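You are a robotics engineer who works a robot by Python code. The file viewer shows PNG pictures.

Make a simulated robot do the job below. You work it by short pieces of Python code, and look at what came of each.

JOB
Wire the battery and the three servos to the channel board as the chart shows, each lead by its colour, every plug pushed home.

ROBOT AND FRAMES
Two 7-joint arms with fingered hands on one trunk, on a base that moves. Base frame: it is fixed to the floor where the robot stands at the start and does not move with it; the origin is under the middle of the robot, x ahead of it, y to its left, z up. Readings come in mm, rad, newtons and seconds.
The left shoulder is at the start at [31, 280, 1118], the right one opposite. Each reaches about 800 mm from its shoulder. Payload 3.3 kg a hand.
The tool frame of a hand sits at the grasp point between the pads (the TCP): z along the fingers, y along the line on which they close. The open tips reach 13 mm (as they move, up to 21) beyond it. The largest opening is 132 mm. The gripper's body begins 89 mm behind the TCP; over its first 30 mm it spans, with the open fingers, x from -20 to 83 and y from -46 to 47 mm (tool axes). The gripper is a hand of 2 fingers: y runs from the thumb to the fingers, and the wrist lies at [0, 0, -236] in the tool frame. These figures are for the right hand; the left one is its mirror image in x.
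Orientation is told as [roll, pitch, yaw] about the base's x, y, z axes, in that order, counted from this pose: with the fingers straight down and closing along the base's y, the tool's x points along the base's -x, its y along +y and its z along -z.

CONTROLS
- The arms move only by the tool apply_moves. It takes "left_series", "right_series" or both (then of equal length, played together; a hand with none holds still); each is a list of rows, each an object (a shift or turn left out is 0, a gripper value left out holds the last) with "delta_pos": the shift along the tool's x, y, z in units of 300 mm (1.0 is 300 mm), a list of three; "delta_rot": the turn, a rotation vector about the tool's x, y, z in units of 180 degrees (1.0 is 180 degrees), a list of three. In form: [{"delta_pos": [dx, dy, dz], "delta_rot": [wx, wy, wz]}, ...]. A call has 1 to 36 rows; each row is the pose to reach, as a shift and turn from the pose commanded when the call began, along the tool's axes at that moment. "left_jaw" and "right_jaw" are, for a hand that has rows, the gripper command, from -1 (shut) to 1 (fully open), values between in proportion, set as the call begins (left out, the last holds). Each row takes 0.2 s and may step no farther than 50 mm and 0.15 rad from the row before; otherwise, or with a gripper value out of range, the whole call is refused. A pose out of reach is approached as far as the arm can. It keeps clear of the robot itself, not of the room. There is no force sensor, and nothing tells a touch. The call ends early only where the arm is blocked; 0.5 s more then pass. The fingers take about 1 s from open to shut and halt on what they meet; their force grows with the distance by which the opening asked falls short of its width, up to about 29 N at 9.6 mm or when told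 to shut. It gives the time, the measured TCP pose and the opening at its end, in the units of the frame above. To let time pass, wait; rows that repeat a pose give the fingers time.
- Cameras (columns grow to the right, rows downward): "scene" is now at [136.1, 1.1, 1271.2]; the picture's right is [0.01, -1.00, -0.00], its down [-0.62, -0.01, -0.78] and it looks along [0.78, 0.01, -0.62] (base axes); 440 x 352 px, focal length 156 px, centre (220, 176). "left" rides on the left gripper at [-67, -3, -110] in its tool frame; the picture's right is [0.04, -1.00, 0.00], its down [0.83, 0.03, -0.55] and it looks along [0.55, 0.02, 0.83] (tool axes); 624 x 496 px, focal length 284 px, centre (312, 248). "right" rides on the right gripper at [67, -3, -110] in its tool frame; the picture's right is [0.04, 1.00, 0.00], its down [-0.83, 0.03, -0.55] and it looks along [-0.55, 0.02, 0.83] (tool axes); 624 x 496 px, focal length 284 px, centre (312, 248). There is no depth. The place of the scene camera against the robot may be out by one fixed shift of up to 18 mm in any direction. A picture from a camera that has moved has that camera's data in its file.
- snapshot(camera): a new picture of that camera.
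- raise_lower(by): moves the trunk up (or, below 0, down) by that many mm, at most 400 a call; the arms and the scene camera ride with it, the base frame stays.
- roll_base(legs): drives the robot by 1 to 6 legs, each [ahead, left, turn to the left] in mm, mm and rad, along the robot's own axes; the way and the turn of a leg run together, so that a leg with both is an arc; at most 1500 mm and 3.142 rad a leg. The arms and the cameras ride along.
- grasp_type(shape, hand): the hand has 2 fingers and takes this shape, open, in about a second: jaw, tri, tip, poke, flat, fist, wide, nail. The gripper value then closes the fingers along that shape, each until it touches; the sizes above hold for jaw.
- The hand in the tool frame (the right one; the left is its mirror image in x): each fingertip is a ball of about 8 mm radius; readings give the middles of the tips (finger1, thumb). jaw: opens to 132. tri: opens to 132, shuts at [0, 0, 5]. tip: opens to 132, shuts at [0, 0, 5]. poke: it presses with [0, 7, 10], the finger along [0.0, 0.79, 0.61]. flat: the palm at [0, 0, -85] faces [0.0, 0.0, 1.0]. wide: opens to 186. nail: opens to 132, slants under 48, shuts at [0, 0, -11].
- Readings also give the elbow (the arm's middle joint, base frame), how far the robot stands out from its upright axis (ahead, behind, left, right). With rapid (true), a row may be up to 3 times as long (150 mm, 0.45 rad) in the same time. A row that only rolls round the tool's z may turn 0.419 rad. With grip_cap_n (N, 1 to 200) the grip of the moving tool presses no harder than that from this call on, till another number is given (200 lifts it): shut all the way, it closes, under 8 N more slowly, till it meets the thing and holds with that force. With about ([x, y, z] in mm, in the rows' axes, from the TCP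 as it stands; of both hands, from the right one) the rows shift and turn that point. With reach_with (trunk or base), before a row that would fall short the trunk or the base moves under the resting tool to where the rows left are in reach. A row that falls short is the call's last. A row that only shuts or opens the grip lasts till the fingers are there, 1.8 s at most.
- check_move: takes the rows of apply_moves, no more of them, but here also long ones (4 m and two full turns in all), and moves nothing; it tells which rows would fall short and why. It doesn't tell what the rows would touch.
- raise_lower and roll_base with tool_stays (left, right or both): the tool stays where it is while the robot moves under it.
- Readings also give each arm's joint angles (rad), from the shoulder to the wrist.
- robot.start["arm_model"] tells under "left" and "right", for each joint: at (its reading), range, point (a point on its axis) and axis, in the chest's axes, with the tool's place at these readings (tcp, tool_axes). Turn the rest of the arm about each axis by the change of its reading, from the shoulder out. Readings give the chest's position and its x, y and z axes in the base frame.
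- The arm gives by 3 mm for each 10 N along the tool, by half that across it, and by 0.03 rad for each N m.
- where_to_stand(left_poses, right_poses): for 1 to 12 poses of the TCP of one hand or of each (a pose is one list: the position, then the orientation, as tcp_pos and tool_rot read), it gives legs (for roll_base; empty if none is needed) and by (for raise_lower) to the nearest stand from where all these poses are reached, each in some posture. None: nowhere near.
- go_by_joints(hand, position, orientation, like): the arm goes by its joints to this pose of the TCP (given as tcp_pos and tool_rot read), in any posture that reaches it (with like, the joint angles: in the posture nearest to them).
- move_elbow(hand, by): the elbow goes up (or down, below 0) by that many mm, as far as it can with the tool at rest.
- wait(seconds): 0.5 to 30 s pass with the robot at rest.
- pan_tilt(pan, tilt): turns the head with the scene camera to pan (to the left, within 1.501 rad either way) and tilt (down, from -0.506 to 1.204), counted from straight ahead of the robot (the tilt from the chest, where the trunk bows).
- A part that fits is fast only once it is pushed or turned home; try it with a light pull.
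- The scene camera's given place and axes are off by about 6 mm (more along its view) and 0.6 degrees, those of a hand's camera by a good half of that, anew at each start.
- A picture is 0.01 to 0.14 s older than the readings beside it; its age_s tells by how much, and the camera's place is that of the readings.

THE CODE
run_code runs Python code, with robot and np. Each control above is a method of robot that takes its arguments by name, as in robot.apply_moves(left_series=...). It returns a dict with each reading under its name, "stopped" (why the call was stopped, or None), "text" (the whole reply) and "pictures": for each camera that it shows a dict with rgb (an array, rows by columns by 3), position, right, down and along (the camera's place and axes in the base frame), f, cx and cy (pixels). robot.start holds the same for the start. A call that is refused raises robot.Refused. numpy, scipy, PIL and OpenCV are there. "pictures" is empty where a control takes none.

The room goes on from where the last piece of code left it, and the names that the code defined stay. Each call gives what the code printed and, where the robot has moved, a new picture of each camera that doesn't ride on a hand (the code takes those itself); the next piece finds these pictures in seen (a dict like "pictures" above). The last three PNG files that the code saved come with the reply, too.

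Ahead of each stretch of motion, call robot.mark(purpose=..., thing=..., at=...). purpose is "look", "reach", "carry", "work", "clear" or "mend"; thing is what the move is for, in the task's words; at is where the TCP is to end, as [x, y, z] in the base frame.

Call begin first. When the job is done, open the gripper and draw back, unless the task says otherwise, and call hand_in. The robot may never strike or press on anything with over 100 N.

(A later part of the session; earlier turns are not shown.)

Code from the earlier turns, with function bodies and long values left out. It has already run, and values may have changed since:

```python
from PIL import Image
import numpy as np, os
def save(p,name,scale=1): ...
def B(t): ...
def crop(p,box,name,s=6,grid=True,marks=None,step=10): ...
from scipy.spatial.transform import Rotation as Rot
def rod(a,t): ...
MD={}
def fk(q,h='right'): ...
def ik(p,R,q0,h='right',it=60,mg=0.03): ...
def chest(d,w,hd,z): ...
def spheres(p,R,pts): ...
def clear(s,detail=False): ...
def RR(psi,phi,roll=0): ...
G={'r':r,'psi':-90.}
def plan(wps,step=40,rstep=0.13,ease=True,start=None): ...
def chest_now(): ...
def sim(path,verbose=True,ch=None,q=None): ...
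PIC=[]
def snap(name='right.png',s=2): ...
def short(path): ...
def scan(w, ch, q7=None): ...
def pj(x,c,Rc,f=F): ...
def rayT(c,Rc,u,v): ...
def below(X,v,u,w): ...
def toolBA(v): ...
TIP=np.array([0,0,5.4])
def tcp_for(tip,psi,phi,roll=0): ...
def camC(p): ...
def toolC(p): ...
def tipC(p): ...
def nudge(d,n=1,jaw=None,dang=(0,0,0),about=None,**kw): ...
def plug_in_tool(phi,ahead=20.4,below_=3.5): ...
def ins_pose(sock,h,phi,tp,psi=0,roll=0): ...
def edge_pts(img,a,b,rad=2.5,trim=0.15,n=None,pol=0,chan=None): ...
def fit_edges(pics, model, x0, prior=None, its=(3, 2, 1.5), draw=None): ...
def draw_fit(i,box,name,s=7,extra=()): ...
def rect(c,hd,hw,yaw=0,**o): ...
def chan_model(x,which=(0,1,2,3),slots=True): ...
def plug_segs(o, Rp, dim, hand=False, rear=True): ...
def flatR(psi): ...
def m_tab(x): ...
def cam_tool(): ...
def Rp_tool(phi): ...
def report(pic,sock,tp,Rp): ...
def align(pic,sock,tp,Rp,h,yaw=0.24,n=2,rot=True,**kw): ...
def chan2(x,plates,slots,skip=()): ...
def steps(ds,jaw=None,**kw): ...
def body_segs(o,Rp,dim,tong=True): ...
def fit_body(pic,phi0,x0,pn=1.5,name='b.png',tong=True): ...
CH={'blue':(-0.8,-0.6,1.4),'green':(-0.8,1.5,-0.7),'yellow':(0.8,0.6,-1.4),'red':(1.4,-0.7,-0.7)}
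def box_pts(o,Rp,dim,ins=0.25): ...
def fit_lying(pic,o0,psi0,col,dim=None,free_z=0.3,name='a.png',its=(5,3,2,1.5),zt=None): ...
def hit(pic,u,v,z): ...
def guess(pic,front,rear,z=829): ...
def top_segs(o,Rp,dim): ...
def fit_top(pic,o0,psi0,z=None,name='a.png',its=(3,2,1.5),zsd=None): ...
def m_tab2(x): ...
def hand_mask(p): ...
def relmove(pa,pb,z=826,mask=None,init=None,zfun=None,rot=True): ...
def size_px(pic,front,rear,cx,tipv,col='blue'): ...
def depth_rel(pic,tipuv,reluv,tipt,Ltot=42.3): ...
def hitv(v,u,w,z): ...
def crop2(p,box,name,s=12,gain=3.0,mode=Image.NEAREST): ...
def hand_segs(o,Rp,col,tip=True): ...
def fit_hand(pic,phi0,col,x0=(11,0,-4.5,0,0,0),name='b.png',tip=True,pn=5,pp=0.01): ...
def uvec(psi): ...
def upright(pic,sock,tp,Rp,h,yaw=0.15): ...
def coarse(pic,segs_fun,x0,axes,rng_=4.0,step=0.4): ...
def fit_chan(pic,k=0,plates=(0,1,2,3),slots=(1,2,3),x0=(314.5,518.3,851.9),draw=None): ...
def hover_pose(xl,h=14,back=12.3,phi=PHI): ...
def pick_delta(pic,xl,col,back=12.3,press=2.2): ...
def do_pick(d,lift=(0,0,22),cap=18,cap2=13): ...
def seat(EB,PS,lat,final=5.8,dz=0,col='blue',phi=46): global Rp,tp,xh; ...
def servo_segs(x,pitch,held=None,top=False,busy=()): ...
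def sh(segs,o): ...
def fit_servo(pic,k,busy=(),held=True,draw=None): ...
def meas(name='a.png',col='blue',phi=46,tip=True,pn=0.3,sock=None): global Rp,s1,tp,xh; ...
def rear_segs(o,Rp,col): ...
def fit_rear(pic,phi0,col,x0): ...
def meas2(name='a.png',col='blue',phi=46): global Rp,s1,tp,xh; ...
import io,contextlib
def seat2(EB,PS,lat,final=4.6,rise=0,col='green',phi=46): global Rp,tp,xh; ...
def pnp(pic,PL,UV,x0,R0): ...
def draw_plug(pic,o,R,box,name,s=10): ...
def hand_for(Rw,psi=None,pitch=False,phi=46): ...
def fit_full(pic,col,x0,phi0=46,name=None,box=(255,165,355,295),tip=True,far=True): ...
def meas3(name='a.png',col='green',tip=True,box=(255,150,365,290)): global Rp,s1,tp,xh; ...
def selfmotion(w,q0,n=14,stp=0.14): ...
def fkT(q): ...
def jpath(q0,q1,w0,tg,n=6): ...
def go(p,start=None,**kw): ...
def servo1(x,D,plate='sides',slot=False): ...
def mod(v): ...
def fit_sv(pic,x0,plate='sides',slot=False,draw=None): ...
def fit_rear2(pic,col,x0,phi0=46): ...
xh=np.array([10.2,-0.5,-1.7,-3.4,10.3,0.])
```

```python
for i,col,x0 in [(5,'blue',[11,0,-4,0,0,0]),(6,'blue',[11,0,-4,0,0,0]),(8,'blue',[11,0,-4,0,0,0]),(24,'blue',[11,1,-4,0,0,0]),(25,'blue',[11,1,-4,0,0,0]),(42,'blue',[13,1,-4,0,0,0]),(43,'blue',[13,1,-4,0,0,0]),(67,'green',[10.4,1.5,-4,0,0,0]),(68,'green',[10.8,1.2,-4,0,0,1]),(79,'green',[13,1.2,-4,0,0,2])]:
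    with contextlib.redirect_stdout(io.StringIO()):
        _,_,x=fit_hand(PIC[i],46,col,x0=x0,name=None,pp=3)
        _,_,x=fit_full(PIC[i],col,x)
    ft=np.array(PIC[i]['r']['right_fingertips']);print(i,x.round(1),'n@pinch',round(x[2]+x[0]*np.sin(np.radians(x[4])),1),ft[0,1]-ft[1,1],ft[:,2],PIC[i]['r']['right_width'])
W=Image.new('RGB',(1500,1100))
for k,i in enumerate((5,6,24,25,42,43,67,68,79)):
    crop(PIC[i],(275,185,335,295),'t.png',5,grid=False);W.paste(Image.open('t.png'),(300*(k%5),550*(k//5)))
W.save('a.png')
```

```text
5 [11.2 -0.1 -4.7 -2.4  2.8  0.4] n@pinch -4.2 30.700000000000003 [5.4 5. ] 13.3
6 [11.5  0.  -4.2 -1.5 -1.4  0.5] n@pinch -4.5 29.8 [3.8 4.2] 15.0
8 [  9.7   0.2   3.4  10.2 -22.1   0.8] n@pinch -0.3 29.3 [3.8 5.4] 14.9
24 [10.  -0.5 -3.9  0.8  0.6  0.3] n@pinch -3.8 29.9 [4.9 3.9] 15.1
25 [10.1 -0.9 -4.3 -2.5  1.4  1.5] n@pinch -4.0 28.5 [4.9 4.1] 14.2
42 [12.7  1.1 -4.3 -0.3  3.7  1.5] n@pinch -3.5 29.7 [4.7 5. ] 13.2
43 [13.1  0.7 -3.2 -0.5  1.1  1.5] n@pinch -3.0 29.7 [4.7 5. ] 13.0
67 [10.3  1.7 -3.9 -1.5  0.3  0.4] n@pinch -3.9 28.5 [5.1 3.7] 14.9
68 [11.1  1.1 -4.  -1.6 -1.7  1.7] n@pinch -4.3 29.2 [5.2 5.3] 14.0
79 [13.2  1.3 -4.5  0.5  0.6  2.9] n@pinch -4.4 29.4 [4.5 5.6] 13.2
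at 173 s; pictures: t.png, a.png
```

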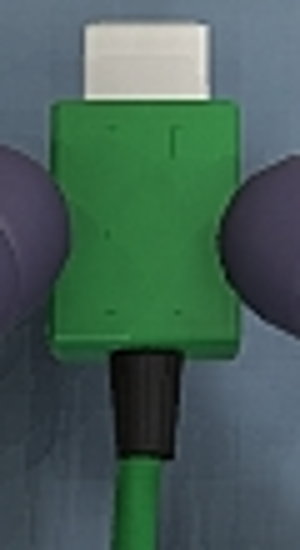

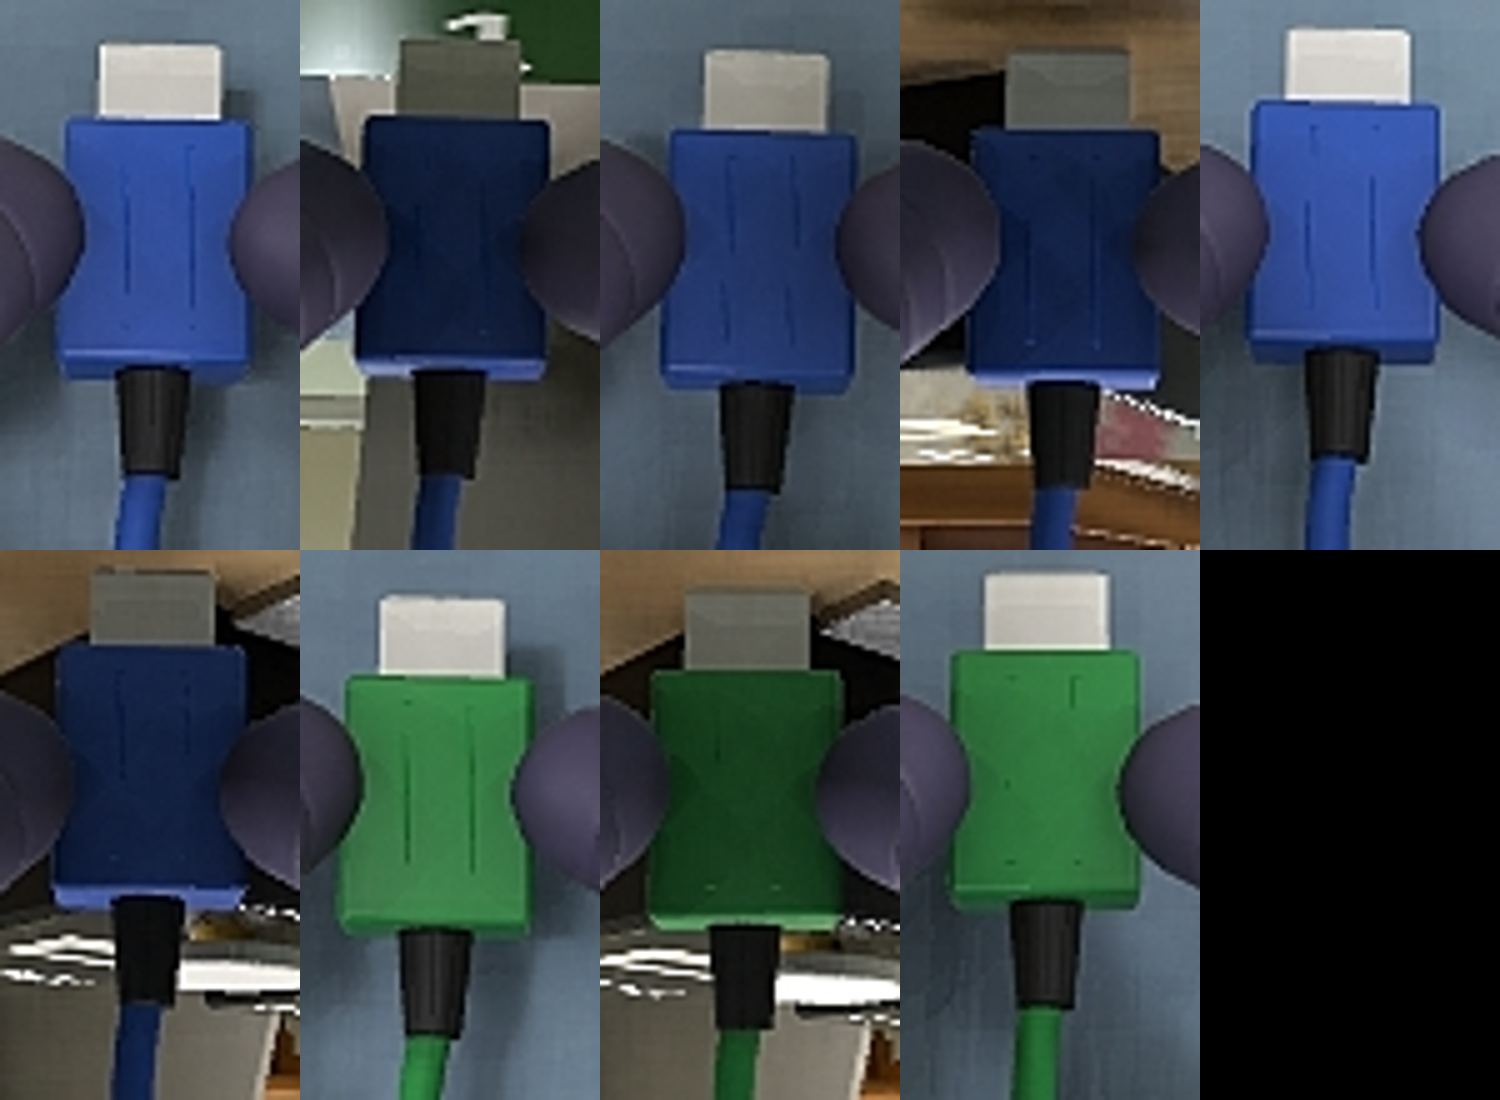

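```python
w0=toolC(PIC[-1])
p1=np.array([w0,w0+[9,0,12,0,0,0],w0+[30,-2,36,-2,1,0]])
p=plan([[368,120,950,-50,-15,0],[300,60,955,-108,10,0],[200,45,930,-155,32,0],[140,44,893,-178,42,0]],start=p1[-1])
print(len(p),short(np.vstack([p1,p])[:36]));q=sim(np.vstack([p1,p]))
hp=hover_pose(np.array([79,45,824.5,-180]),h=14,back=13.5,phi=46);print(hp)
q=sim(plan([hp],start=p[-1]),q=q)
EF=np.array([275.0,158.5,861.5]);PSF=-120
tg=tcp_for(EF+20*uvec(PSF),PSF,-44)
p3=plan([[120,45,870,-178,40],[185,70,890,-155,5],[245,115,885,-128,-33],tg],start=hp);q=sim(p3,q=q)
p4=plan([[275,125,905,-108,-40],[345,110,925,-65,-32],[395,190,925,-20,-32],[385,290,920,0,-38],[321,322,905,0,-44]],start=tg);print(len(p4));q=sim(p4,q=q)
```

```text
26 every row is in reach
0 [320. 178. 885.  -4. -34.   1.] [-0.29  1.71 -1.71  1.56  0.33  0.74 -1.77] err 0.0 elb [ 409.  270. 1323.] board (35, 18)
3 [356. 167. 927. -12. -31.   1.] [-0.18  1.78 -1.99  1.49  0.66  0.8  -1.52] err 0.0 elb [ 406.  266. 1346.] wall (77, 11)
6 [366. 140. 943. -33. -22.   0.] [ 0.05  1.74 -2.51  1.48  1.08  0.58 -1.13] err 0.0 elb [ 401.  247. 1342.] board (104, 18)
9 [368. 116. 951. -53. -14.   0.] [-0.26  1.64 -2.51  1.55  1.36  0.25 -0.84] err 0.0 elb [ 403.  250. 1318.] chart2 (87, 16)
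12 [352.  92. 953. -74.  -5.   0.] [-0.3   1.65 -2.51  1.76  1.31  0.07 -0.7 ] err 0.0 elb [ 404.  251. 1323.] chart2 (61, 16)
15 [322.  70. 955. -94.   4.   0.] [-0.3   1.71 -2.47  1.95  1.12 -0.05 -0.51] err 0.0 elb [ 404.  256. 1337.] chart2 (72, 16)
18 [ 290.   57.  954. -114.   13.    0.] [-0.3   1.79 -2.33  2.08  0.81 -0.09 -0.2 ] err 0.0 elb [ 404.  266. 1358.] chart (61, 14)
21 [ 249.   49.  946. -134.   22.    0.] [-0.29  1.8  -2.19  2.08  0.51 -0.03  0.2 ] err 0.0 elb [ 405.  268. 1356.] chart (51, 14)
24 [ 202.   45.  931. -154.   32.    0.] [-0.27  1.69 -2.17  1.96  0.42  0.17  0.58] err 0.0 elb [ 406.  258. 1323.] chart (49, 14)
27 [ 149.   44.  900. -175.   41.    0.] [-0.34  1.4  -2.24  1.68  0.69  0.4   1.02] err 0.0 elb [ 390.  233. 1248.] chart (51, 16)
28 [ 140.   44.  893. -178.   42.    0.] [-0.39  1.34 -2.23  1.61  0.76  0.43  1.11] err 0.0 elb [ 383.  226. 1234.] chart (52, 16)
[  96.38   45.    847.05 -180.     46.      0.  ]
0 [ 118.   45.  870. -179.   44.    0.] [-0.39  1.24 -2.21  1.54  0.75  0.42  1.17] err 0.0 elb [ 370.  218. 1209.] chart (50, 17)
1 [  96.   45.  847. -180.   46.    0.] [-0.4   1.14 -2.17  1.45  0.75  0.43  1.23] err 0.0 elb [ 355.  211. 1185.] chart (47, 17)
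0 [ 121.   45.  870. -178.   40.    0.] [-0.39  1.26 -2.22  1.62  0.77  0.32  1.1 ] err 0.0 elb [ 373.  220. 1214.] chart (48, 17)
3 [ 159.   54.  886. -167.   22.    0.] [-0.43  1.37 -2.26  1.91  0.92 -0.07  0.73] err 0.0 elb [ 385.  224. 1244.] chart (10, 11)
6 [ 186.   70.  890. -155.    5.    0.] [-0.6   1.24 -2.25  2.    1.36 -0.34  0.26] err 0.0 elb [ 365.  199. 1224.] chart (0, 11)
8 [ 204.   81.  890. -147.   -7.    0.] [-1.1   1.17 -1.64  1.95  1.42 -0.3  -0.05] err 0.013 elb [ 342.  158. 1248.] chart (9, 12)
9 [ 213.   88.  889. -143.  -13.    0.] [-1.1   1.15 -1.59  1.89  1.42 -0.29 -0.09] err 0.071 elb [ 338.  154. 1245.] chart (6, 11)
10 [ 222.   94.  888. -139.  -18.    0.] [-1.1   1.12 -1.53  1.82  1.42 -0.27 -0.13] err 0.125 elb [ 332.  150. 1240.] chart (6, 11)
11 [ 231.  102.  887. -134.  -24.    0.] [-1.1   1.07 -1.48  1.73  1.42 -0.23 -0.17] err 0.173 elb [ 323.  143. 1234.] chart (11, 11)
12 [ 240.  110.  886. -130.  -30.    0.] [-1.1   1.02 -1.41  1.62  1.42 -0.17 -0.2 ] err 0.213 elb [ 311.  135. 1226.] chart (18, 11)
13 [ 249.  119.  883. -126.  -35.    0.] [-1.1   0.94 -1.32  1.47  1.42 -0.09 -0.22] err 0.24 elb [ 293.  124. 1216.] chart (30, 11)
14 [ 258.  131.  872. -122.  -41.    0.] [-1.1   0.77 -1.17  1.19  1.42  0.08 -0.18] err 0.228 elb [ 252.  107. 1197.] chart (23, 8)
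15 [ 263.  138.  865. -120.  -44.    0.] [-1.1   0.27 -0.34  0.48  1.42  0.99  0.12] err 0.148 elb [ 129.   96. 1159.] chart (37, 5)
20
0 [ 269.  130.  892. -113.  -42.    0.] [-1.1   0.28 -0.08  0.37  1.42  1.35  0.18] err 0.173 elb [ 140.   96. 1159.] chart (30, 5)
1 [ 277.  124.  906. -107.  -40.    0.] [-1.1   0.33  0.05  0.32  1.42  1.55  0.19] err 0.174 elb [ 157.   96. 1161.] chart (21, 5)
2 [ 287.  120.  912. -100.  -38.    0.] [-1.1   0.39  0.09  0.29  1.42  1.65  0.17] err 0.163 elb [ 176.   97. 1164.] chart (15, 5)
3 [298. 117. 917. -93. -36.   0.] [-1.1   0.45  0.09  0.26  1.42  1.72  0.15] err 0.15 elb [ 195.  100. 1168.] chart2 (13, 11)
4 [310. 114. 920. -86. -35.   0.] [-1.1   0.52  0.08  0.24  1.42  1.77  0.11] err 0.135 elb [ 213.  103. 1172.] chart2 (-13, 11)
5 [323. 112. 923. -79. -33.   0.] [-1.1   0.58  0.05  0.23  1.42  1.8   0.07] err 0.117 elb [ 230.  107. 1176.] chart2 (-26, 11)
6 [335. 110. 925. -72. -32.   0.] [-1.1   0.64  0.01  0.22  1.42  1.81  0.01] err 0.097 elb [ 245.  112. 1180.] chart2 (-14, 11)
7 [345. 110. 925. -65. -32.   0.] [-1.1   0.7  -0.04  0.22  1.42  1.82 -0.05] err 0.076 elb [ 258.  117. 1184.] chart2 (-11, 10)
8 [355. 113. 925. -58. -32.   0.] [-1.1   0.76 -0.11  0.23  1.42  1.8  -0.11] err 0.059 elb [ 271.  122. 1188.] chart2 (-12, 10)
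9 [366. 121. 925. -51. -32.   0.] [-1.1   0.82 -0.2   0.25  1.42  1.76 -0.18] err 0.051 elb [ 285.  129. 1194.] chart2 (1, 10)
10 [376. 132. 925. -44. -32.   0.] [-1.1   0.9  -0.31  0.28  1.42  1.7  -0.24] err 0.05 elb [ 301.  138. 1201.] chart2 (19, 10)
11 [385. 147. 925. -36. -32.   0.] [-1.1   0.99 -0.46  0.33  1.42  1.6  -0.3 ] err 0.054 elb [ 319.  149. 1211.] chart2 (41, 10)
12 [391. 165. 925. -29. -32.   0.] [-1.1   1.12 -0.67  0.41  1.42  1.43 -0.38] err 0.064 elb [ 341.  166. 1225.] wall (31, 11)
15 [393. 235. 924.  -8. -34.   0.] [-0.96  1.82 -1.2   1.35  0.84  0.89 -1.23] err 0.0 elb [ 417.  314. 1328.] wall (27, 11)
18 [339. 317. 909.   0. -43.   0.] [-1.1   1.96 -0.74  1.55  0.41  0.93 -1.42] err 0.0 elb [ 418.  363. 1332.] wall (51, 11)
19 [321. 322. 905.   0. -44.   0.] [-1.1   1.95 -0.69  1.6   0.34  0.9  -1.46] err 0.0 elb [ 419.  362. 1331.] board (48, 17)
at 173 s; pictures: scene
```

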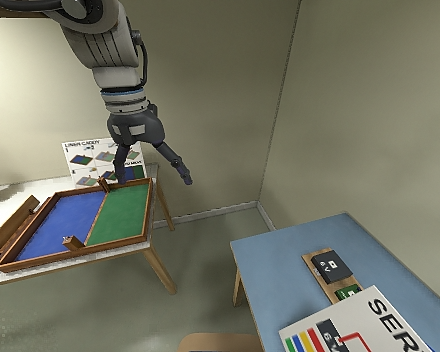

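```python
def sim2(path,q=None,every=3,ch=None):
    cp,C=ch or chest_now();q=np.array(G['r']['right_joint angles']) if q is None else np.array(q);m=MD['right'];mid=m['rng'].mean(1);hr=(m['rng'][:,1]-m['rng'][:,0])/2;worst=9;wc=(999,)
    for i,w in enumerate(path):
        R=RR(*w[3:]);P_=C.T@(w[:3]-cp);q,e=ik(P_,C.T@R,q,mg=0.0)
        for _ in range(3):
            x,Rx,pts,axs=fk(q);J=np.vstack([np.cross(axs,x-pts).T/300,axs.T]);nv=np.linalg.svd(J)[2][-1]
            mg=np.maximum(hr-np.abs(q-mid),0.02);g=(np.sign(q-mid)*np.exp(-mg/0.25))@nv
            q2,e2=ik(P_,C.T@R,q-np.clip(g,-0.06,0.06)*nv,mg=0.0)
            if e2<2e-3: q,e=q2,e2
        pw=fk(q)[2]@C.T+cp;cl=clear(spheres(w[:3],R,pw),True);k=min(cl,key=lambda k:cl[k][0]);mg=(hr-np.abs(q-mid)).min();worst=min(worst,mg)
        if cl[k][0]<wc[0]: wc=(cl[k][0],k,i)
        if every and (i%every==0 or i==len(path)-1 or e>3e-3): print(i,w.round(),q,'err',round(e,3),'mg',round(mg,2),k,cl[k])
    print('worst margin',round(worst,2),'clear',wc);return q
w0=toolC(PIC[-1])
p1=np.array([w0,w0+[9,0,12,0,0,0],w0+[30,-2,36,-2,1,0]])
p=plan([[385,140,955,-30,-5,0],[335,75,960,-88,20,0],[215,45,930,-150,36,0],[140,44,893,-178,42,0]],start=p1[-1],rstep=0.14)
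print(len(p),short(np.vstack([p1,p])[:36]));q=sim2(np.vstack([p1,p]))
q=sim2(plan([hp],start=p[-1]),q=q)
EB=np.array([357.8,342.0,862]);PS=26
tg=tcp_for(EB+22*uvec(PS),PS,-44)
p3=plan([[112,45,875,-180,44],[210,42,960,-150,32],[350,65,990,-100,22],[450,175,980,-45,8],[435,305,925,5,-22],tg],start=hp,rstep=0.14,step=45);print(len(p3));q=sim2(p3,q=q)
```

```text
25 every row is in reach
0 [320. 178. 885.  -4. -34.   1.] [-0.28  1.71 -1.72  1.56  0.33  0.74 -1.78] err 0.0 mg 0.85 board (35, 18)
3 [361. 169. 930. -10. -27.   0.] [-0.21  1.85 -1.92  1.59  0.56  0.72 -1.62] err 0.0 mg 0.64 wall (84, 11)
6 [384. 146. 953. -25.  -9.   0.] [-0.25  1.94 -2.1   1.82  0.77  0.33 -1.47] err 0.0 mg 0.46 wall (111, 16)
9 [379. 120. 957. -45.   4.   0.] [-0.37  1.93 -2.13  2.    0.86 -0.   -1.26] err 0.0 mg 0.44 board (122, 18)
12 [359.  94. 959. -67.  13.   0.] [-0.44  1.93 -2.06  2.13  0.76 -0.21 -0.94] err 0.0 mg 0.38 chart (102, 14)
15 [333.  74. 960. -90.  21.   0.] [-0.43  1.96 -1.93  2.18  0.45 -0.26 -0.48] err 0.0 mg 0.33 chart (84, 14)
18 [ 296.   59.  954. -112.   27.    0.] [-0.38  1.94 -1.85  2.15  0.18 -0.14 -0.02] err 0.0 mg 0.37 chart (73, 14)
21 [ 248.   48.  941. -135.   33.    0.] [-0.36  1.83 -1.88  2.03  0.13  0.07  0.35] err 0.0 mg 0.48 chart (63, 16)
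24 [ 194.   45.  921. -159.   38.    0.] [-0.45  1.64 -1.93  1.86  0.33  0.31  0.71] err 0.0 mg 0.64 chart (50, 16)
27 [ 140.   44.  893. -178.   42.    0.] [-0.61  1.37 -1.93  1.63  0.65  0.46  1.06] err 0.0 mg 0.54 chart (52, 16)
worst margin 0.33 clear (35, 'board', 0)
0 [ 118.   44.  870. -179.   44.    0.] [-0.6   1.28 -1.89  1.56  0.61  0.46  1.09] err 0.0 mg 0.55 chart (50, 17)
1 [  96.   45.  847. -180.   46.    0.] [-0.59  1.19 -1.86  1.48  0.57  0.48  1.12] err 0.0 mg 0.56 chart (47, 17)
worst margin 0.55 clear (47, 'chart', 1)
31
0 [ 119.   45.  884. -180.   43.    0.] [-0.63  1.31 -1.91  1.61  0.65  0.44  1.07] err 0.0 mg 0.53 chart (46, 17)
3 [ 186.   42.  948. -159.   35.    0.] [-0.55  1.67 -1.99  1.96  0.51  0.24  0.65] err 0.0 mg 0.55 chart (39, 14)
6 [ 251.   44.  973. -136.   29.    0.] [-0.49  1.88 -1.97  2.08  0.39  0.1   0.29] err 0.0 mg 0.43 chart (52, 14)
9 [ 317.   56.  987. -113.   25.    0.] [-0.44  2.03 -1.94  2.12  0.33  0.   -0.06] err 0.0 mg 0.39 chart (87, 14)
12 [372.  75. 990. -91.  20.   0.] [-0.41  2.09 -1.94  2.11  0.41 -0.06 -0.42] err 0.0 mg 0.41 chart2 (99, 16)
15 [424. 120. 986. -68.  15.   0.] [-0.38  2.14 -1.87  2.06  0.44 -0.03 -0.75] err 0.0 mg 0.42 chart2 (133, 16)
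18 [450. 174. 980. -45.   8.   0.] [-0.33  2.17 -1.79  2.    0.45  0.07 -1.08] err 0.0 mg 0.39 wall (87, 16)
21 [448. 227. 966. -24.  -2.   0.] [-0.28  2.16 -1.67  1.92  0.38  0.27 -1.37] err 0.0 mg 0.4 wall (59, 16)
24 [441. 280. 941.  -5. -14.   0.] [-0.26  2.06 -1.37  1.74  0.08  0.55 -1.64] err 0.001 mg 0.5 wall (37, 16)
27 [422. 324. 907.  13. -29.   0.] [-0.63  1.84 -0.61  1.43 -0.58  0.81 -2.1 ] err 0.0 mg 0.52 wall (15, 11)
29 [390. 348. 875.  24. -41.   0.] [-1.15  2.05 -0.4   1.47 -0.17  1.   -1.9 ] err 0.145 mg 0.0 wall (31, 11)
30 [381. 353. 866.  26. -44.   0.] [-1.15  2.08 -0.4   1.51 -0.17  1.01 -1.9 ] err 0.199 mg 0.0 board (28, 18)
worst margin 0.0 clear (14, 'wall', 28)
at 173 s; pictures: scene
```

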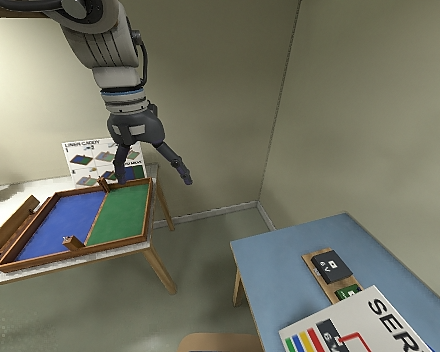

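```python
def thin(P,n): return P[np.unique(np.linspace(0,len(P)-1,n).round().astype(int))]
for nm,wps in dict(a=[[112,45,875,-180,44],[210,42,960,-150,32],[350,65,990,-100,22],[450,175,980,-45,8],[425,305,925,5,-20]],
                   b=[[112,45,875,-180,44],[210,42,960,-150,32],[350,65,990,-100,22],[440,175,980,-40,10],[430,320,930,25,-5],[400,355,890,28,-30]],
                   c=[[112,45,875,-180,44],[210,42,960,-150,32],[350,65,990,-100,22],[430,170,970,-45,0],[400,280,920,-5,-36],[388,340,885,14,-43]]).items():
    p3=plan(wps+[tg],start=hp,rstep=0.14,step=45)
    tail=np.array([tcp_for(EB+4.6*uvec(PS),PS,-44),[372,350,895,22,-44,0],[345,330,912,5,-44,0],[319,322,884,0,-44,0]])
    full=np.vstack([p1[-1:],thin(p,8),hp,thin(p3,20),tail]);print(nm,len(full),short(full))
    sim2(np.vstack([p3,tail]),q=[-0.59,1.19,-1.86,1.48,0.57,0.48,1.12],every=0)
for hd in (75,82,90):
    for PS_ in (22,26,32): print(hd,PS_,scan(tcp_for(EB+22*uvec(PS_),PS_,-44)[:5],chest(-153,398,np.radians(hd),1310)))
```

```text
a 34 right hand would fall short: row 30, 31, 32, 33 (row 30: joi ... (row 30: joint 1 at its end (1 is at the shoulder); short by 31.0 mm and 0.192 rad; another posture of the arm reaches the last pose; with reach_with 
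worst margin 0.0 clear (16, 'board', 31)
b 34 right hand would fall short: row 30, 31, 32 (row 30: joint 1 ... (row 30: joint 1 at its end (1 is at the shoulder); short by 25.0 mm and 0.192 rad; another posture of the arm reaches the last pose; with reach_with 
worst margin 0.0 clear (16, 'board', 33)
c 34 right hand would fall short: row 29, 30, 31, 32 (row 29: joi ... (row 29: joint 1 at its end (1 is at the shoulder); short by 23.0 mm and 0.14 rad; another posture of the arm reaches the last pose; with reach_with t
worst margin 0.0 clear (3, 'wall', 27)
75 22 (array([ 1.12,  1.13, -2.31,  0.85, -1.21,  1.03, -2.67]), np.float64(0.26))
75 26 (array([ 1.15,  1.11, -2.33,  0.87, -1.22,  0.99, -2.69]), np.float64(0.23))
75 32 (array([ 1.18,  1.09, -2.31,  0.9 , -1.27,  0.9 , -2.75]), np.float64(0.2))
82 22 (array([ 0.94,  1.34, -2.16,  1.  , -1.07,  0.97, -2.58]), np.float64(0.4))
82 26 (array([ 1.02,  1.33, -2.22,  1.03, -1.09,  0.93, -2.61]), np.float64(0.35))
82 32 (array([ 1.05,  1.31, -2.2 ,  1.05, -1.16,  0.84, -2.68]), np.float64(0.31))
90 22 (array([ 0.45,  1.51, -1.91,  1.15, -0.64,  1.02, -2.34]), np.float64(0.66))
90 26 (array([ 0.55,  1.5 , -1.95,  1.16, -0.76,  0.97, -2.45]), np.float64(0.55))
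90 32 (array([ 0.73,  1.49, -2.07,  1.19, -0.87,  0.88, -2.55]), np.float64(0.45))
at 173 s; pictures: scene
```

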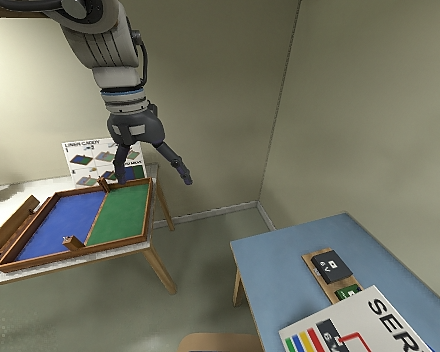

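```python
def rotbase(w,th,c=(-153,398)):
    w=np.array(w,float);R=rod([0,0,1],th)[:2,:2];w[:2]=np.array(c)+R@(w[:2]-c);w[3]+=np.degrees(th);return w
mid=np.array([375,80,975,-62,14,0.])
pa=plan([[112,45,875,-180,44],[205,42,950,-146,32],[305,58,975,-102,22],mid],start=hp,rstep=0.14,step=45);print(len(pa))
q=sim2(pa,q=[-0.59,1.19,-1.86,1.48,0.57,0.48,1.12],every=5)
m2=rotbase(mid,0.27);print(m2)
for z in (1310,1342):
  for wps in ([[425,305,925,0,-18]],[[425,310,930,10,-10],[402,352,890,26,-32]]):
    pb=plan(wps+[tg],start=m2+[0,0,z-1310,0,0,0],rstep=0.14,step=45);print(z,len(pb))
    sim2(np.vstack([pb,tail]),q=q,every=4,ch=chest(-153,398,np.radians(90.5),z))
```

```text
17
0 [ 120.   45.  884. -180.   43.    0.] [-0.63  1.31 -1.91  1.61  0.65  0.44  1.07] err 0.0 mg 0.53 chart (46, 17)
5 [ 213.   42.  953. -143.   31.    0.] [-0.5   1.77 -1.96  2.08  0.39  0.06  0.39] err 0.0 mg 0.44 chart (37, 14)
10 [ 300.   57.  975. -104.   23.    0.] [-0.46  1.96 -2.    2.2   0.47 -0.18 -0.27] err 0.0 mg 0.32 chart (62, 14)
15 [369.  78. 975. -66.  15.   0.] [-0.47  1.94 -2.1   2.1   0.8  -0.19 -0.95] err 0.0 mg 0.41 chart2 (90, 16)
16 [375.  80. 975. -62.  14.   0.] [-0.47  1.93 -2.11  2.08  0.83 -0.17 -1.01] err 0.001 mg 0.43 chart2 (93, 16)
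worst margin 0.32 clear (36, 'chart', 4)
[440.69 232.36 975.   -46.53  14.     0.  ]
1310 13
0 [440. 242. 971. -40.  10.   0.] [-0.46  1.89 -2.14  2.02  0.92 -0.11 -1.1 ] err 0.0 mg 0.42 wall (97, 16)
4 [433. 280. 946. -15.  -6.   0.] [-0.4   1.83 -2.11  1.77  0.97  0.23 -1.35] err 0.0 mg 0.45 wall (62, 16)
8 [417. 319. 911.   8. -25.   0.] [-0.31  1.78 -1.81  1.51  0.58  0.69 -1.6 ] err 0.0 mg 0.76 wall (34, 11)
12 [381. 353. 866.  26. -44.   0.] [-0.11  1.47 -1.18  1.09 -0.97  0.92 -2.6 ] err 0.001 mg 0.41 wall (22, 11)
16 [319. 322. 884.   0. -44.   0.] [-0.19  1.58 -1.9   1.44  0.63  0.89 -1.45] err 0.001 mg 0.67 board (27, 17)
worst margin 0.41 clear (16, 'board', 13)
1310 14
0 [440. 240. 973. -39.  13.   0.] [-0.46  1.91 -2.12  2.06  0.89 -0.17 -1.14] err 0.0 mg 0.44 wall (101, 16)
4 [435. 275. 955. -10.   3.   0.] [-0.42  1.88 -2.11  1.96  0.95 -0.   -1.57] err 0.0 mg 0.45 wall (78, 16)
8 [422. 320. 923.  15. -14.   0.] [-0.34  1.92 -1.81  1.77  0.53  0.39 -1.82] err 0.0 mg 0.65 wall (61, 16)
12 [388. 353. 874.  26. -40.   0.] [-0.37  1.61 -1.1   1.3  -0.56  0.9  -2.31] err 0.0 mg 0.69 wall (25, 11)
16 [345. 330. 912.   5. -44.   0.] [-0.14  1.69 -1.83  1.46  0.42  0.99 -1.59] err 0.0 mg 0.73 wall (41, 11)
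17 [319. 322. 884.   0. -44.   0.] [-0.2   1.58 -1.89  1.44  0.63  0.89 -1.45] err 0.001 mg 0.68 board (27, 17)
worst margin 0.39 clear (16, 'board', 14)
1342 13
0 [440. 242. 997. -40.  10.   0.] [-0.46  1.88 -2.12  2.01  0.9  -0.12 -1.09] err 0.0 mg 0.44 wall (97, 16)
4 [433. 280. 954. -15.  -6.   0.] [-0.42  1.77 -2.05  1.73  0.93  0.19 -1.33] err 0.0 mg 0.52 wall (62, 16)
8 [417. 319. 908.   8. -25.   0.] [-0.31  1.69 -1.76  1.42  0.53  0.68 -1.59] err 0.0 mg 0.8 wall (34, 11)
12 [381. 353. 866.  26. -44.   0.] [ 0.23  1.37 -1.65  0.98 -0.79  1.   -2.5 ] err 0.001 mg 0.51 wall (22, 11)
16 [319. 322. 884.   0. -44.   0.] [-0.27  1.47 -1.8   1.31  0.64  0.89 -1.4 ] err 0.0 mg 0.77 board (27, 17)
worst margin 0.44 clear (16, 'board', 13)
1342 14
0 [440. 240. 999. -39.  13.   0.] [-0.46  1.9  -2.11  2.06  0.87 -0.18 -1.14] err 0.0 mg 0.45 wall (101, 16)
4 [435. 275. 964. -10.   3.   0.] [-0.43  1.83 -2.05  1.92  0.9  -0.04 -1.55] err 0.0 mg 0.51 wall (78, 16)
8 [422. 320. 922.  15. -14.   0.] [-0.32  1.82 -1.76  1.7   0.47  0.36 -1.81] err 0.0 mg 0.74 wall (61, 16)
12 [388. 353. 874.  26. -40.   0.] [-0.07  1.47 -1.31  1.12 -0.74  0.89 -2.45] err 0.0 mg 0.56 wall (25, 11)
16 [345. 330. 912.   5. -44.   0.] [-0.24  1.59 -1.73  1.35  0.45  0.99 -1.54] err 0.0 mg 0.84 wall (41, 11)
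17 [319. 322. 884.   0. -44.   0.] [-0.31  1.47 -1.75  1.32  0.62  0.89 -1.41] err 0.0 mg 0.82 board (27, 17)
worst margin 0.42 clear (16, 'board', 14)
at 173 s; pictures: none, as the robot has not moved
```

```python
w0=toolC(PIC[-1])
p1=np.array([w0,w0+[11,0,11,0,0,0],w0+[36,-2,36,-2,1,0]])
robot.mark(purpose='clear',thing='green lead',at=list(B(p1[-1][:3])))
r=go(p1,jaw=29,grip_cap_n=18)
pc=snap(None);crop(pc,(235,130,385,290),'a.png',6)
p=plan([[385,140,955,-30,-5,0],[335,75,960,-88,20,0],[215,45,930,-150,36,0],[140,44,893,-178,42,0]],start=toolC(pc),rstep=0.14)
robot.mark(purpose='reach',thing='yellow lead',at=list(B(np.array([96,45,835]))))
r=go(p,jaw=26)
pc=snap('b.png')
```

```text
t 174.8 stop None pose [356.8 172.9 923.   -5.3 -33.5   0.7] w 28.4 q [-0.26  1.79 -1.82  1.48  0.49  0.86 -1.66] elb [ 407.8  277.3 1345.9] chest [-147.6  403.3 1309.8]
PIC 93
t 180.3 stop None pose [ 141.9   43.4  892.8 -178.2   42.1   -0. ] w 26.0 q [-0.4   1.33 -2.22  1.59  0.77  0.44  1.12] elb [ 377.   225.1 1233. ] chest [-148.6  402.7 1308.8]
PIC 94
at 180 s; pictures: scene, a.png, b.png
```

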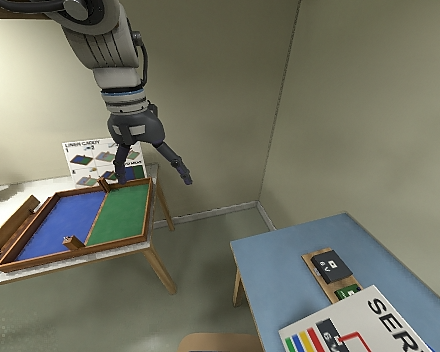

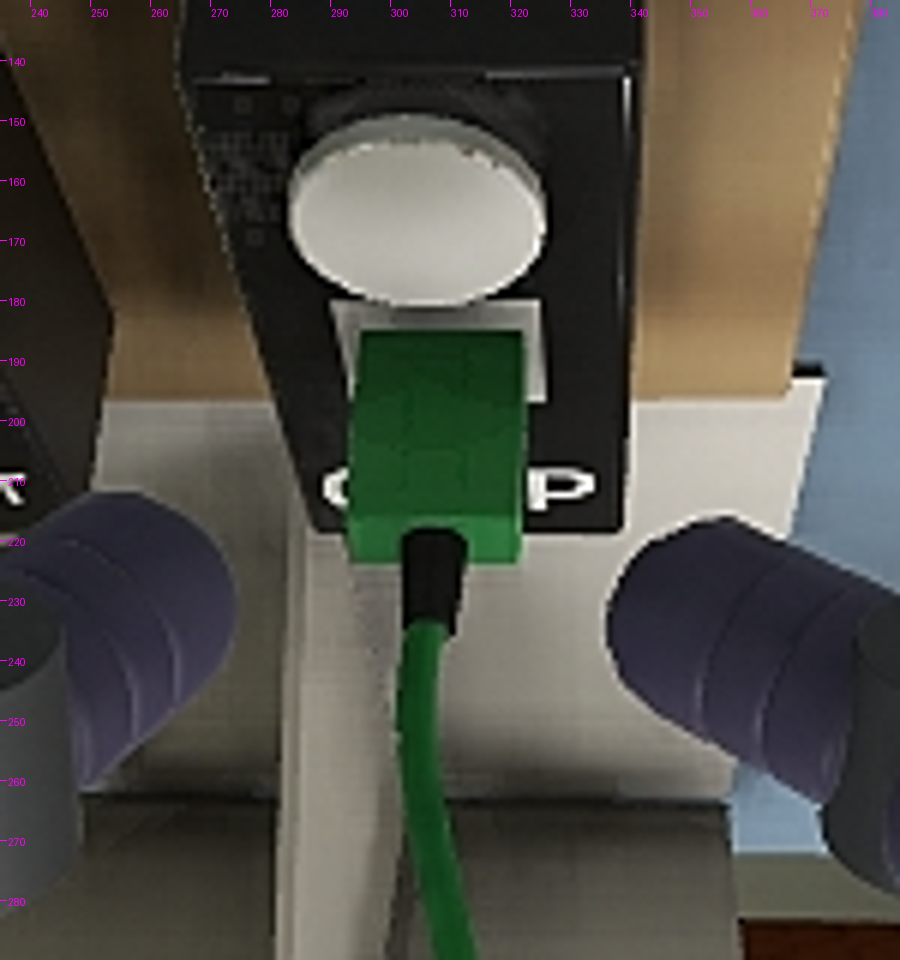

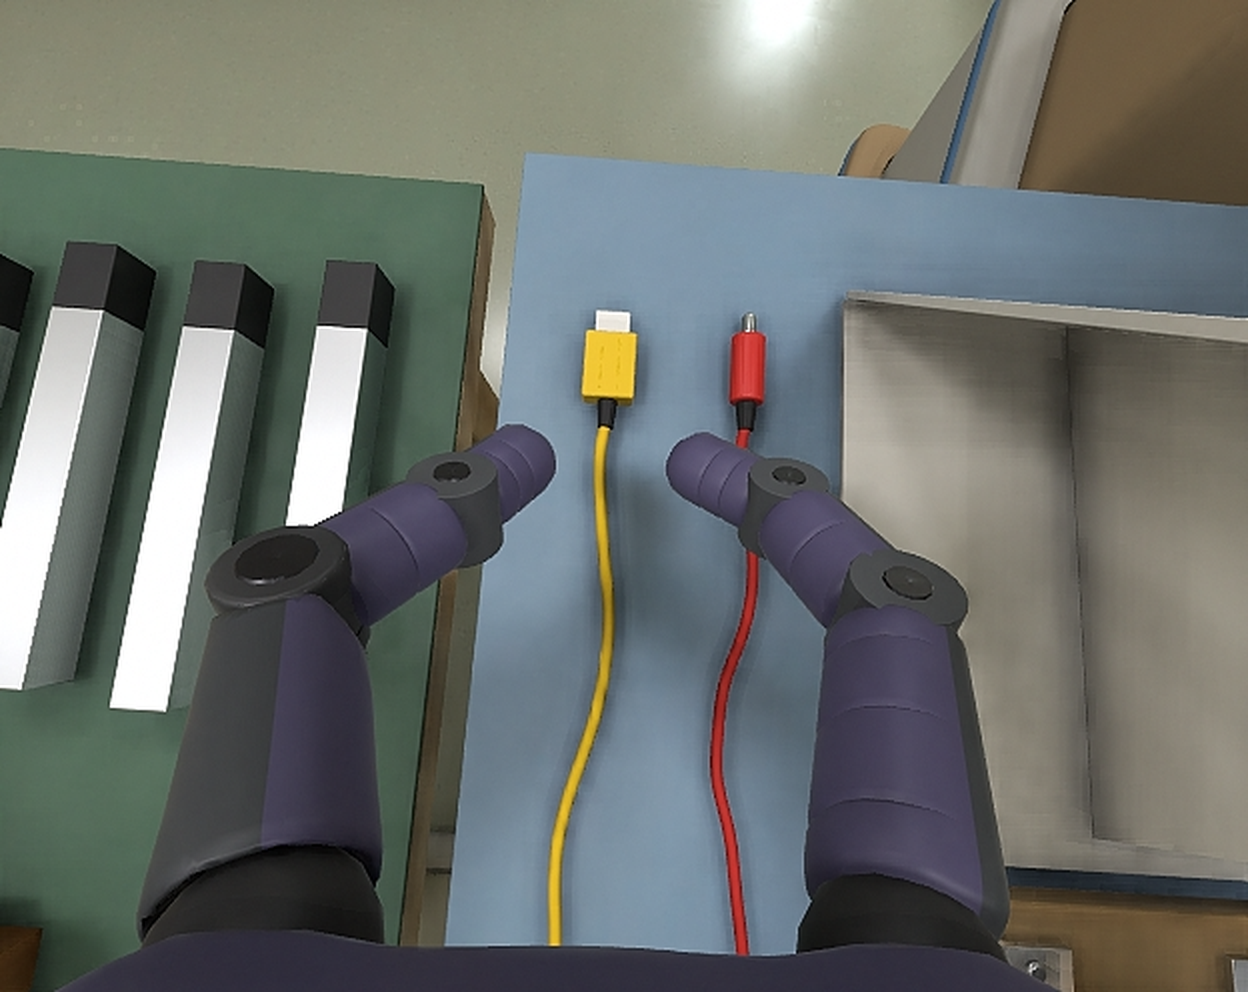

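```python
pc=PIC[-1]
a,ps=guess(pc,(305.5,165.5),(304,199));ps=ps-360 if ps>0 else ps;print(a,ps)
xl=fit_top(pc,a,ps,its=(4,3,2,1.5),name='c.png')
hp=hover_pose(xl,h=14,back=13.5,phi=46);print(hp)
p=plan([hp],start=toolC(pc),step=30);sim2(p)
assert abs(xl[1]-45)<6 and abs(xl[3]+180)<6
robot.mark(purpose='reach',thing='yellow lead',at=list(B(hp[:3]-[0,0,14])))
r=go(p)
pc=snap('b.png')
xl2=fit_top(pc,xl[:3],xl[3],its=(8,4,2,1.5))
print(CH.keys())
d=pick_delta(pc,xl2,'yellow',back=14,press=2.6);print(d)
```

```text
[ 77.18  39.53 829.  ] -178.17020694688364
top [  77.6    39.87  824.5  -179.61] sd [0.06 0.06 0.31] e 0.28
[  94.98   39.99  847.05 -179.61   46.      0.  ]
0 [ 122.   43.  874. -179.   44.    0.] [-0.48  1.28 -2.07  1.56  0.68  0.45  1.12] err 0.0 mg 0.5 chart (53, 17)
2 [  95.   40.  847. -180.   46.    0.] [-0.59  1.18 -1.88  1.47  0.58  0.48  1.12] err 0.001 mg 0.57 chart (49, 17)
worst margin 0.5 clear (49, 'chart', 2)
t 181.4 stop None pose [  96.8   40.2  847.7 -179.5   45.6   -0.3] w 26.0 q [-0.44  1.13 -2.15  1.43  0.76  0.43  1.21] elb [ 349.   208.6 1185.5] chest [-149.   402.4 1308.8]
PIC 95
top [  75.63   39.58  824.5  -179.66] sd [0.05 0.05 0.23] e 0.42
dict_keys(['blue', 'green', 'yellow', 'red'])
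hand fit [ 14.51  -0.3  -17.63   0.     0.    -0.22] sd [0.08 0.07 0.25] e 0.2
by pose [ 14.92  -0.33 -19.22]
[ -0.67   0.33 -16.62]
at 181 s; pictures: scene, c.png, b.png, a.png
```

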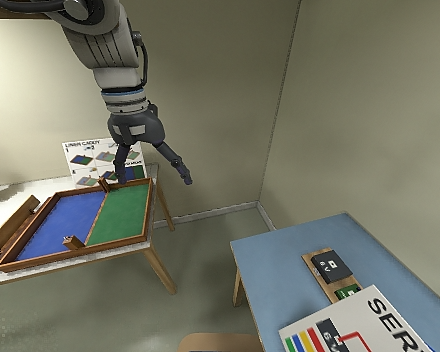

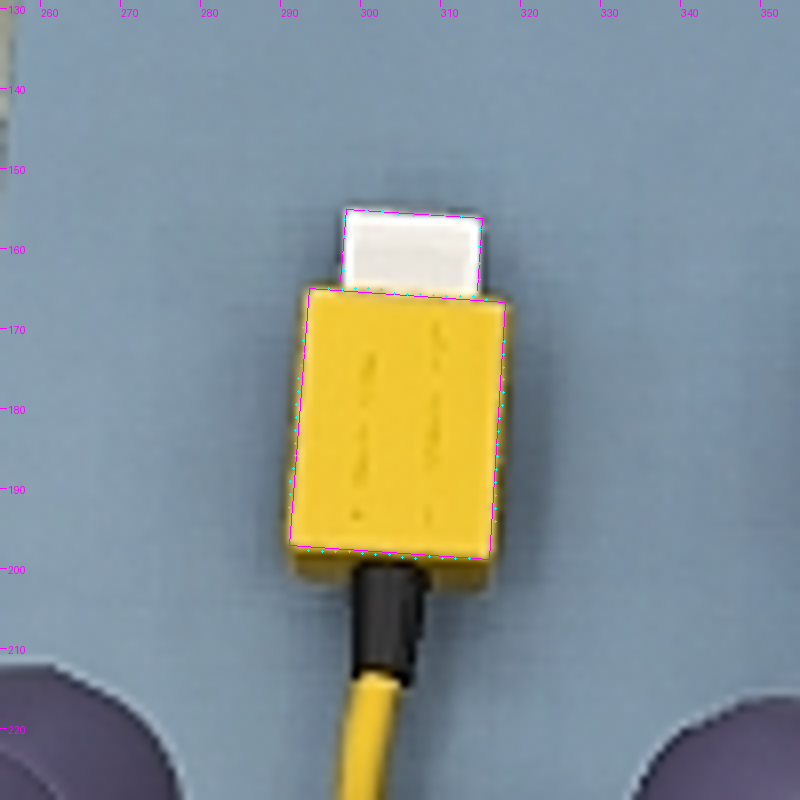

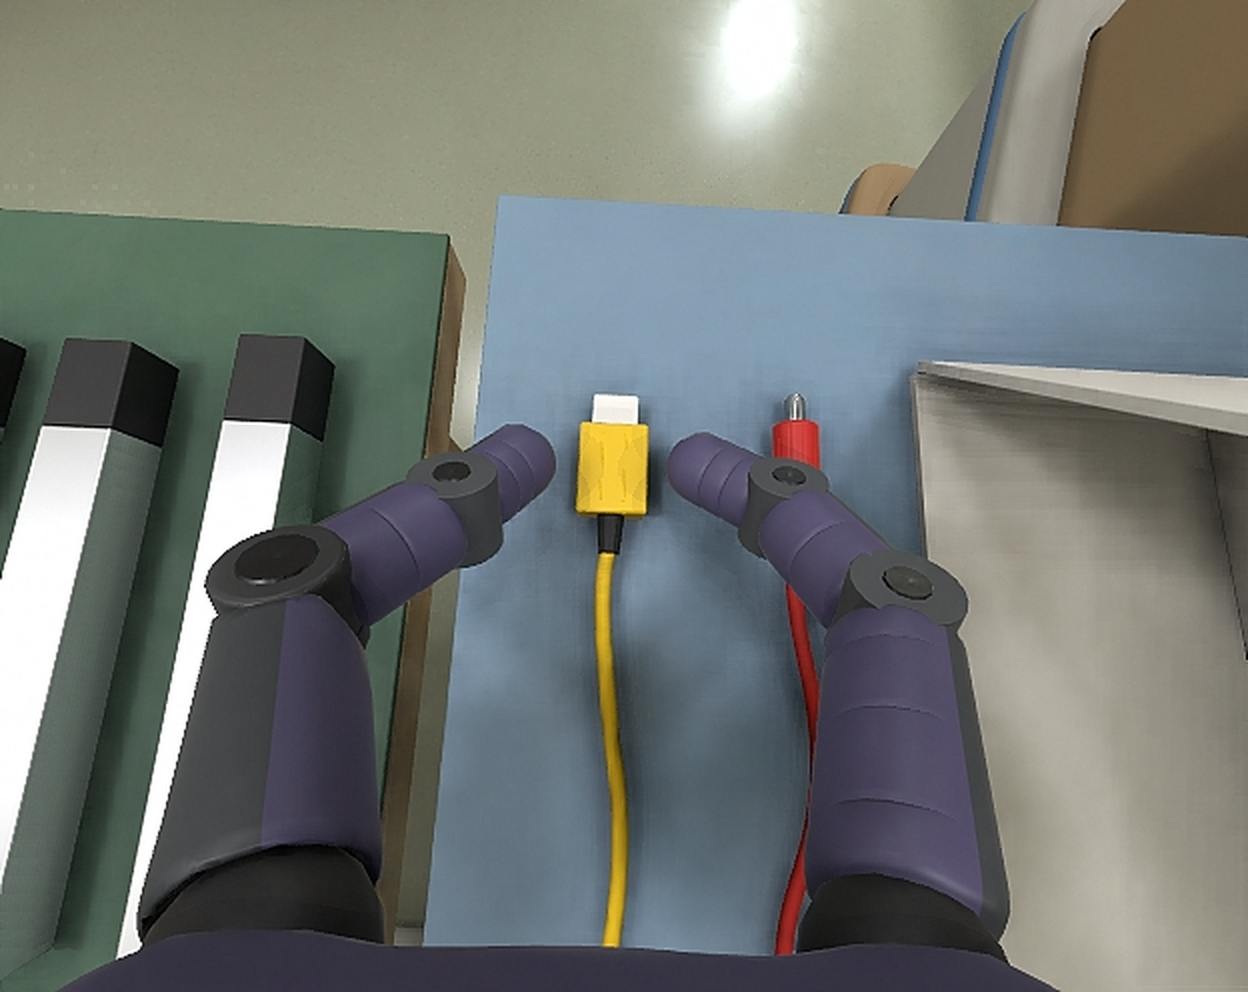

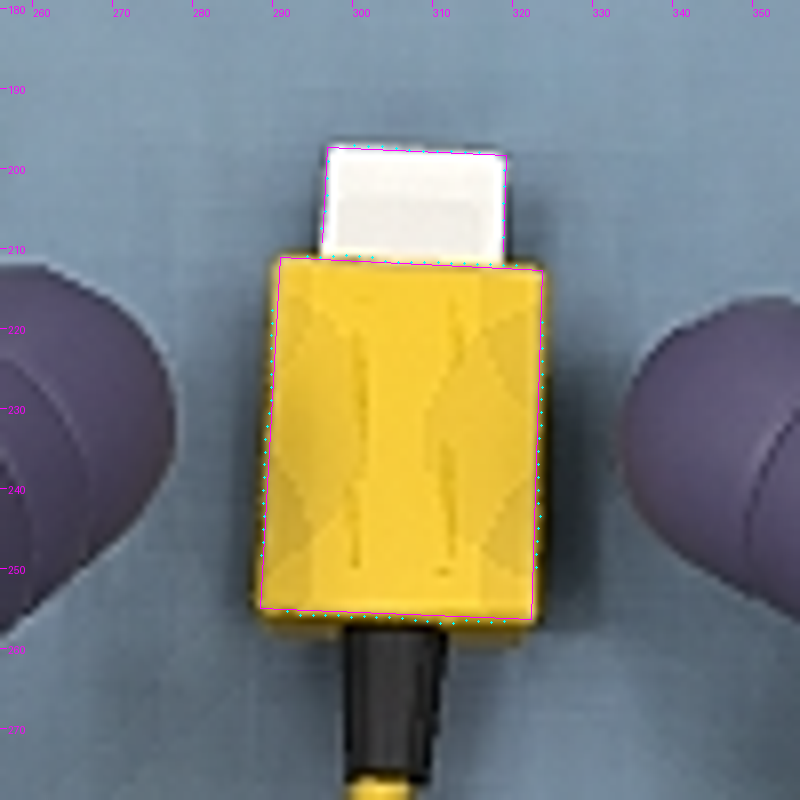

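```python
d=d+[0.3,0,-0.6]
robot.mark(purpose='reach',thing='yellow lead',at=list(B(toolC(PIC[-1])[:3]+d)))
r=do_pick(d)
if 10<r['right_width']<17.5:
    robot.mark(purpose='carry',thing='yellow lead',at=list(B(np.array([381,353,866]))))
    r=steps([[0,0,8],[5,0,25]],grip_cap_n=12)
pc=snap(None)
tp,Rp,xh=fit_full(pc,'yellow',[13,0,-4,0,0,0],name='b.png')
print(r['right_fingertips'])
crop(pc,(235,160,425,310),'a.png',6)
```

```text
t 182.4 stop None pose [  96.1   40.6  833.5 -179.6   45.9   -0.2] w 27.0 q [-0.45  1.09 -2.12  1.35  0.75  0.46  1.25] elb [ 343.3  207.2 1178. ] chest [-148.5  403.6 1308.4]
t 183.5 stop None pose [  95.    36.2  833.4 -179.3   45.8    0.5] w 14.5 q [-0.45  1.1  -2.12  1.36  0.74  0.45  1.25] elb [ 344.3  206.5 1177.9] chest [-149.1  402.2 1310.4]
t 184.4 stop None pose [  99.1   39.3  854.1 -179.4   45.4   -0.1] w 14.5 q [-0.45  1.16 -2.14  1.46  0.75  0.43  1.19] elb [ 357.1  213.1 1189. ] chest [-148.6  402.4 1310.3]
PIC 96
full fit [13.32  0.08 -3.53  0.18 -0.54  1.64] sd [0.09 0.12 0.23 1.3  0.45 0.26] e 0.3
[[-0.4, 14.9, 4.8], [0.1, -14.9, 3.3]]
at 184 s; pictures: scene, b.png, a.png
```

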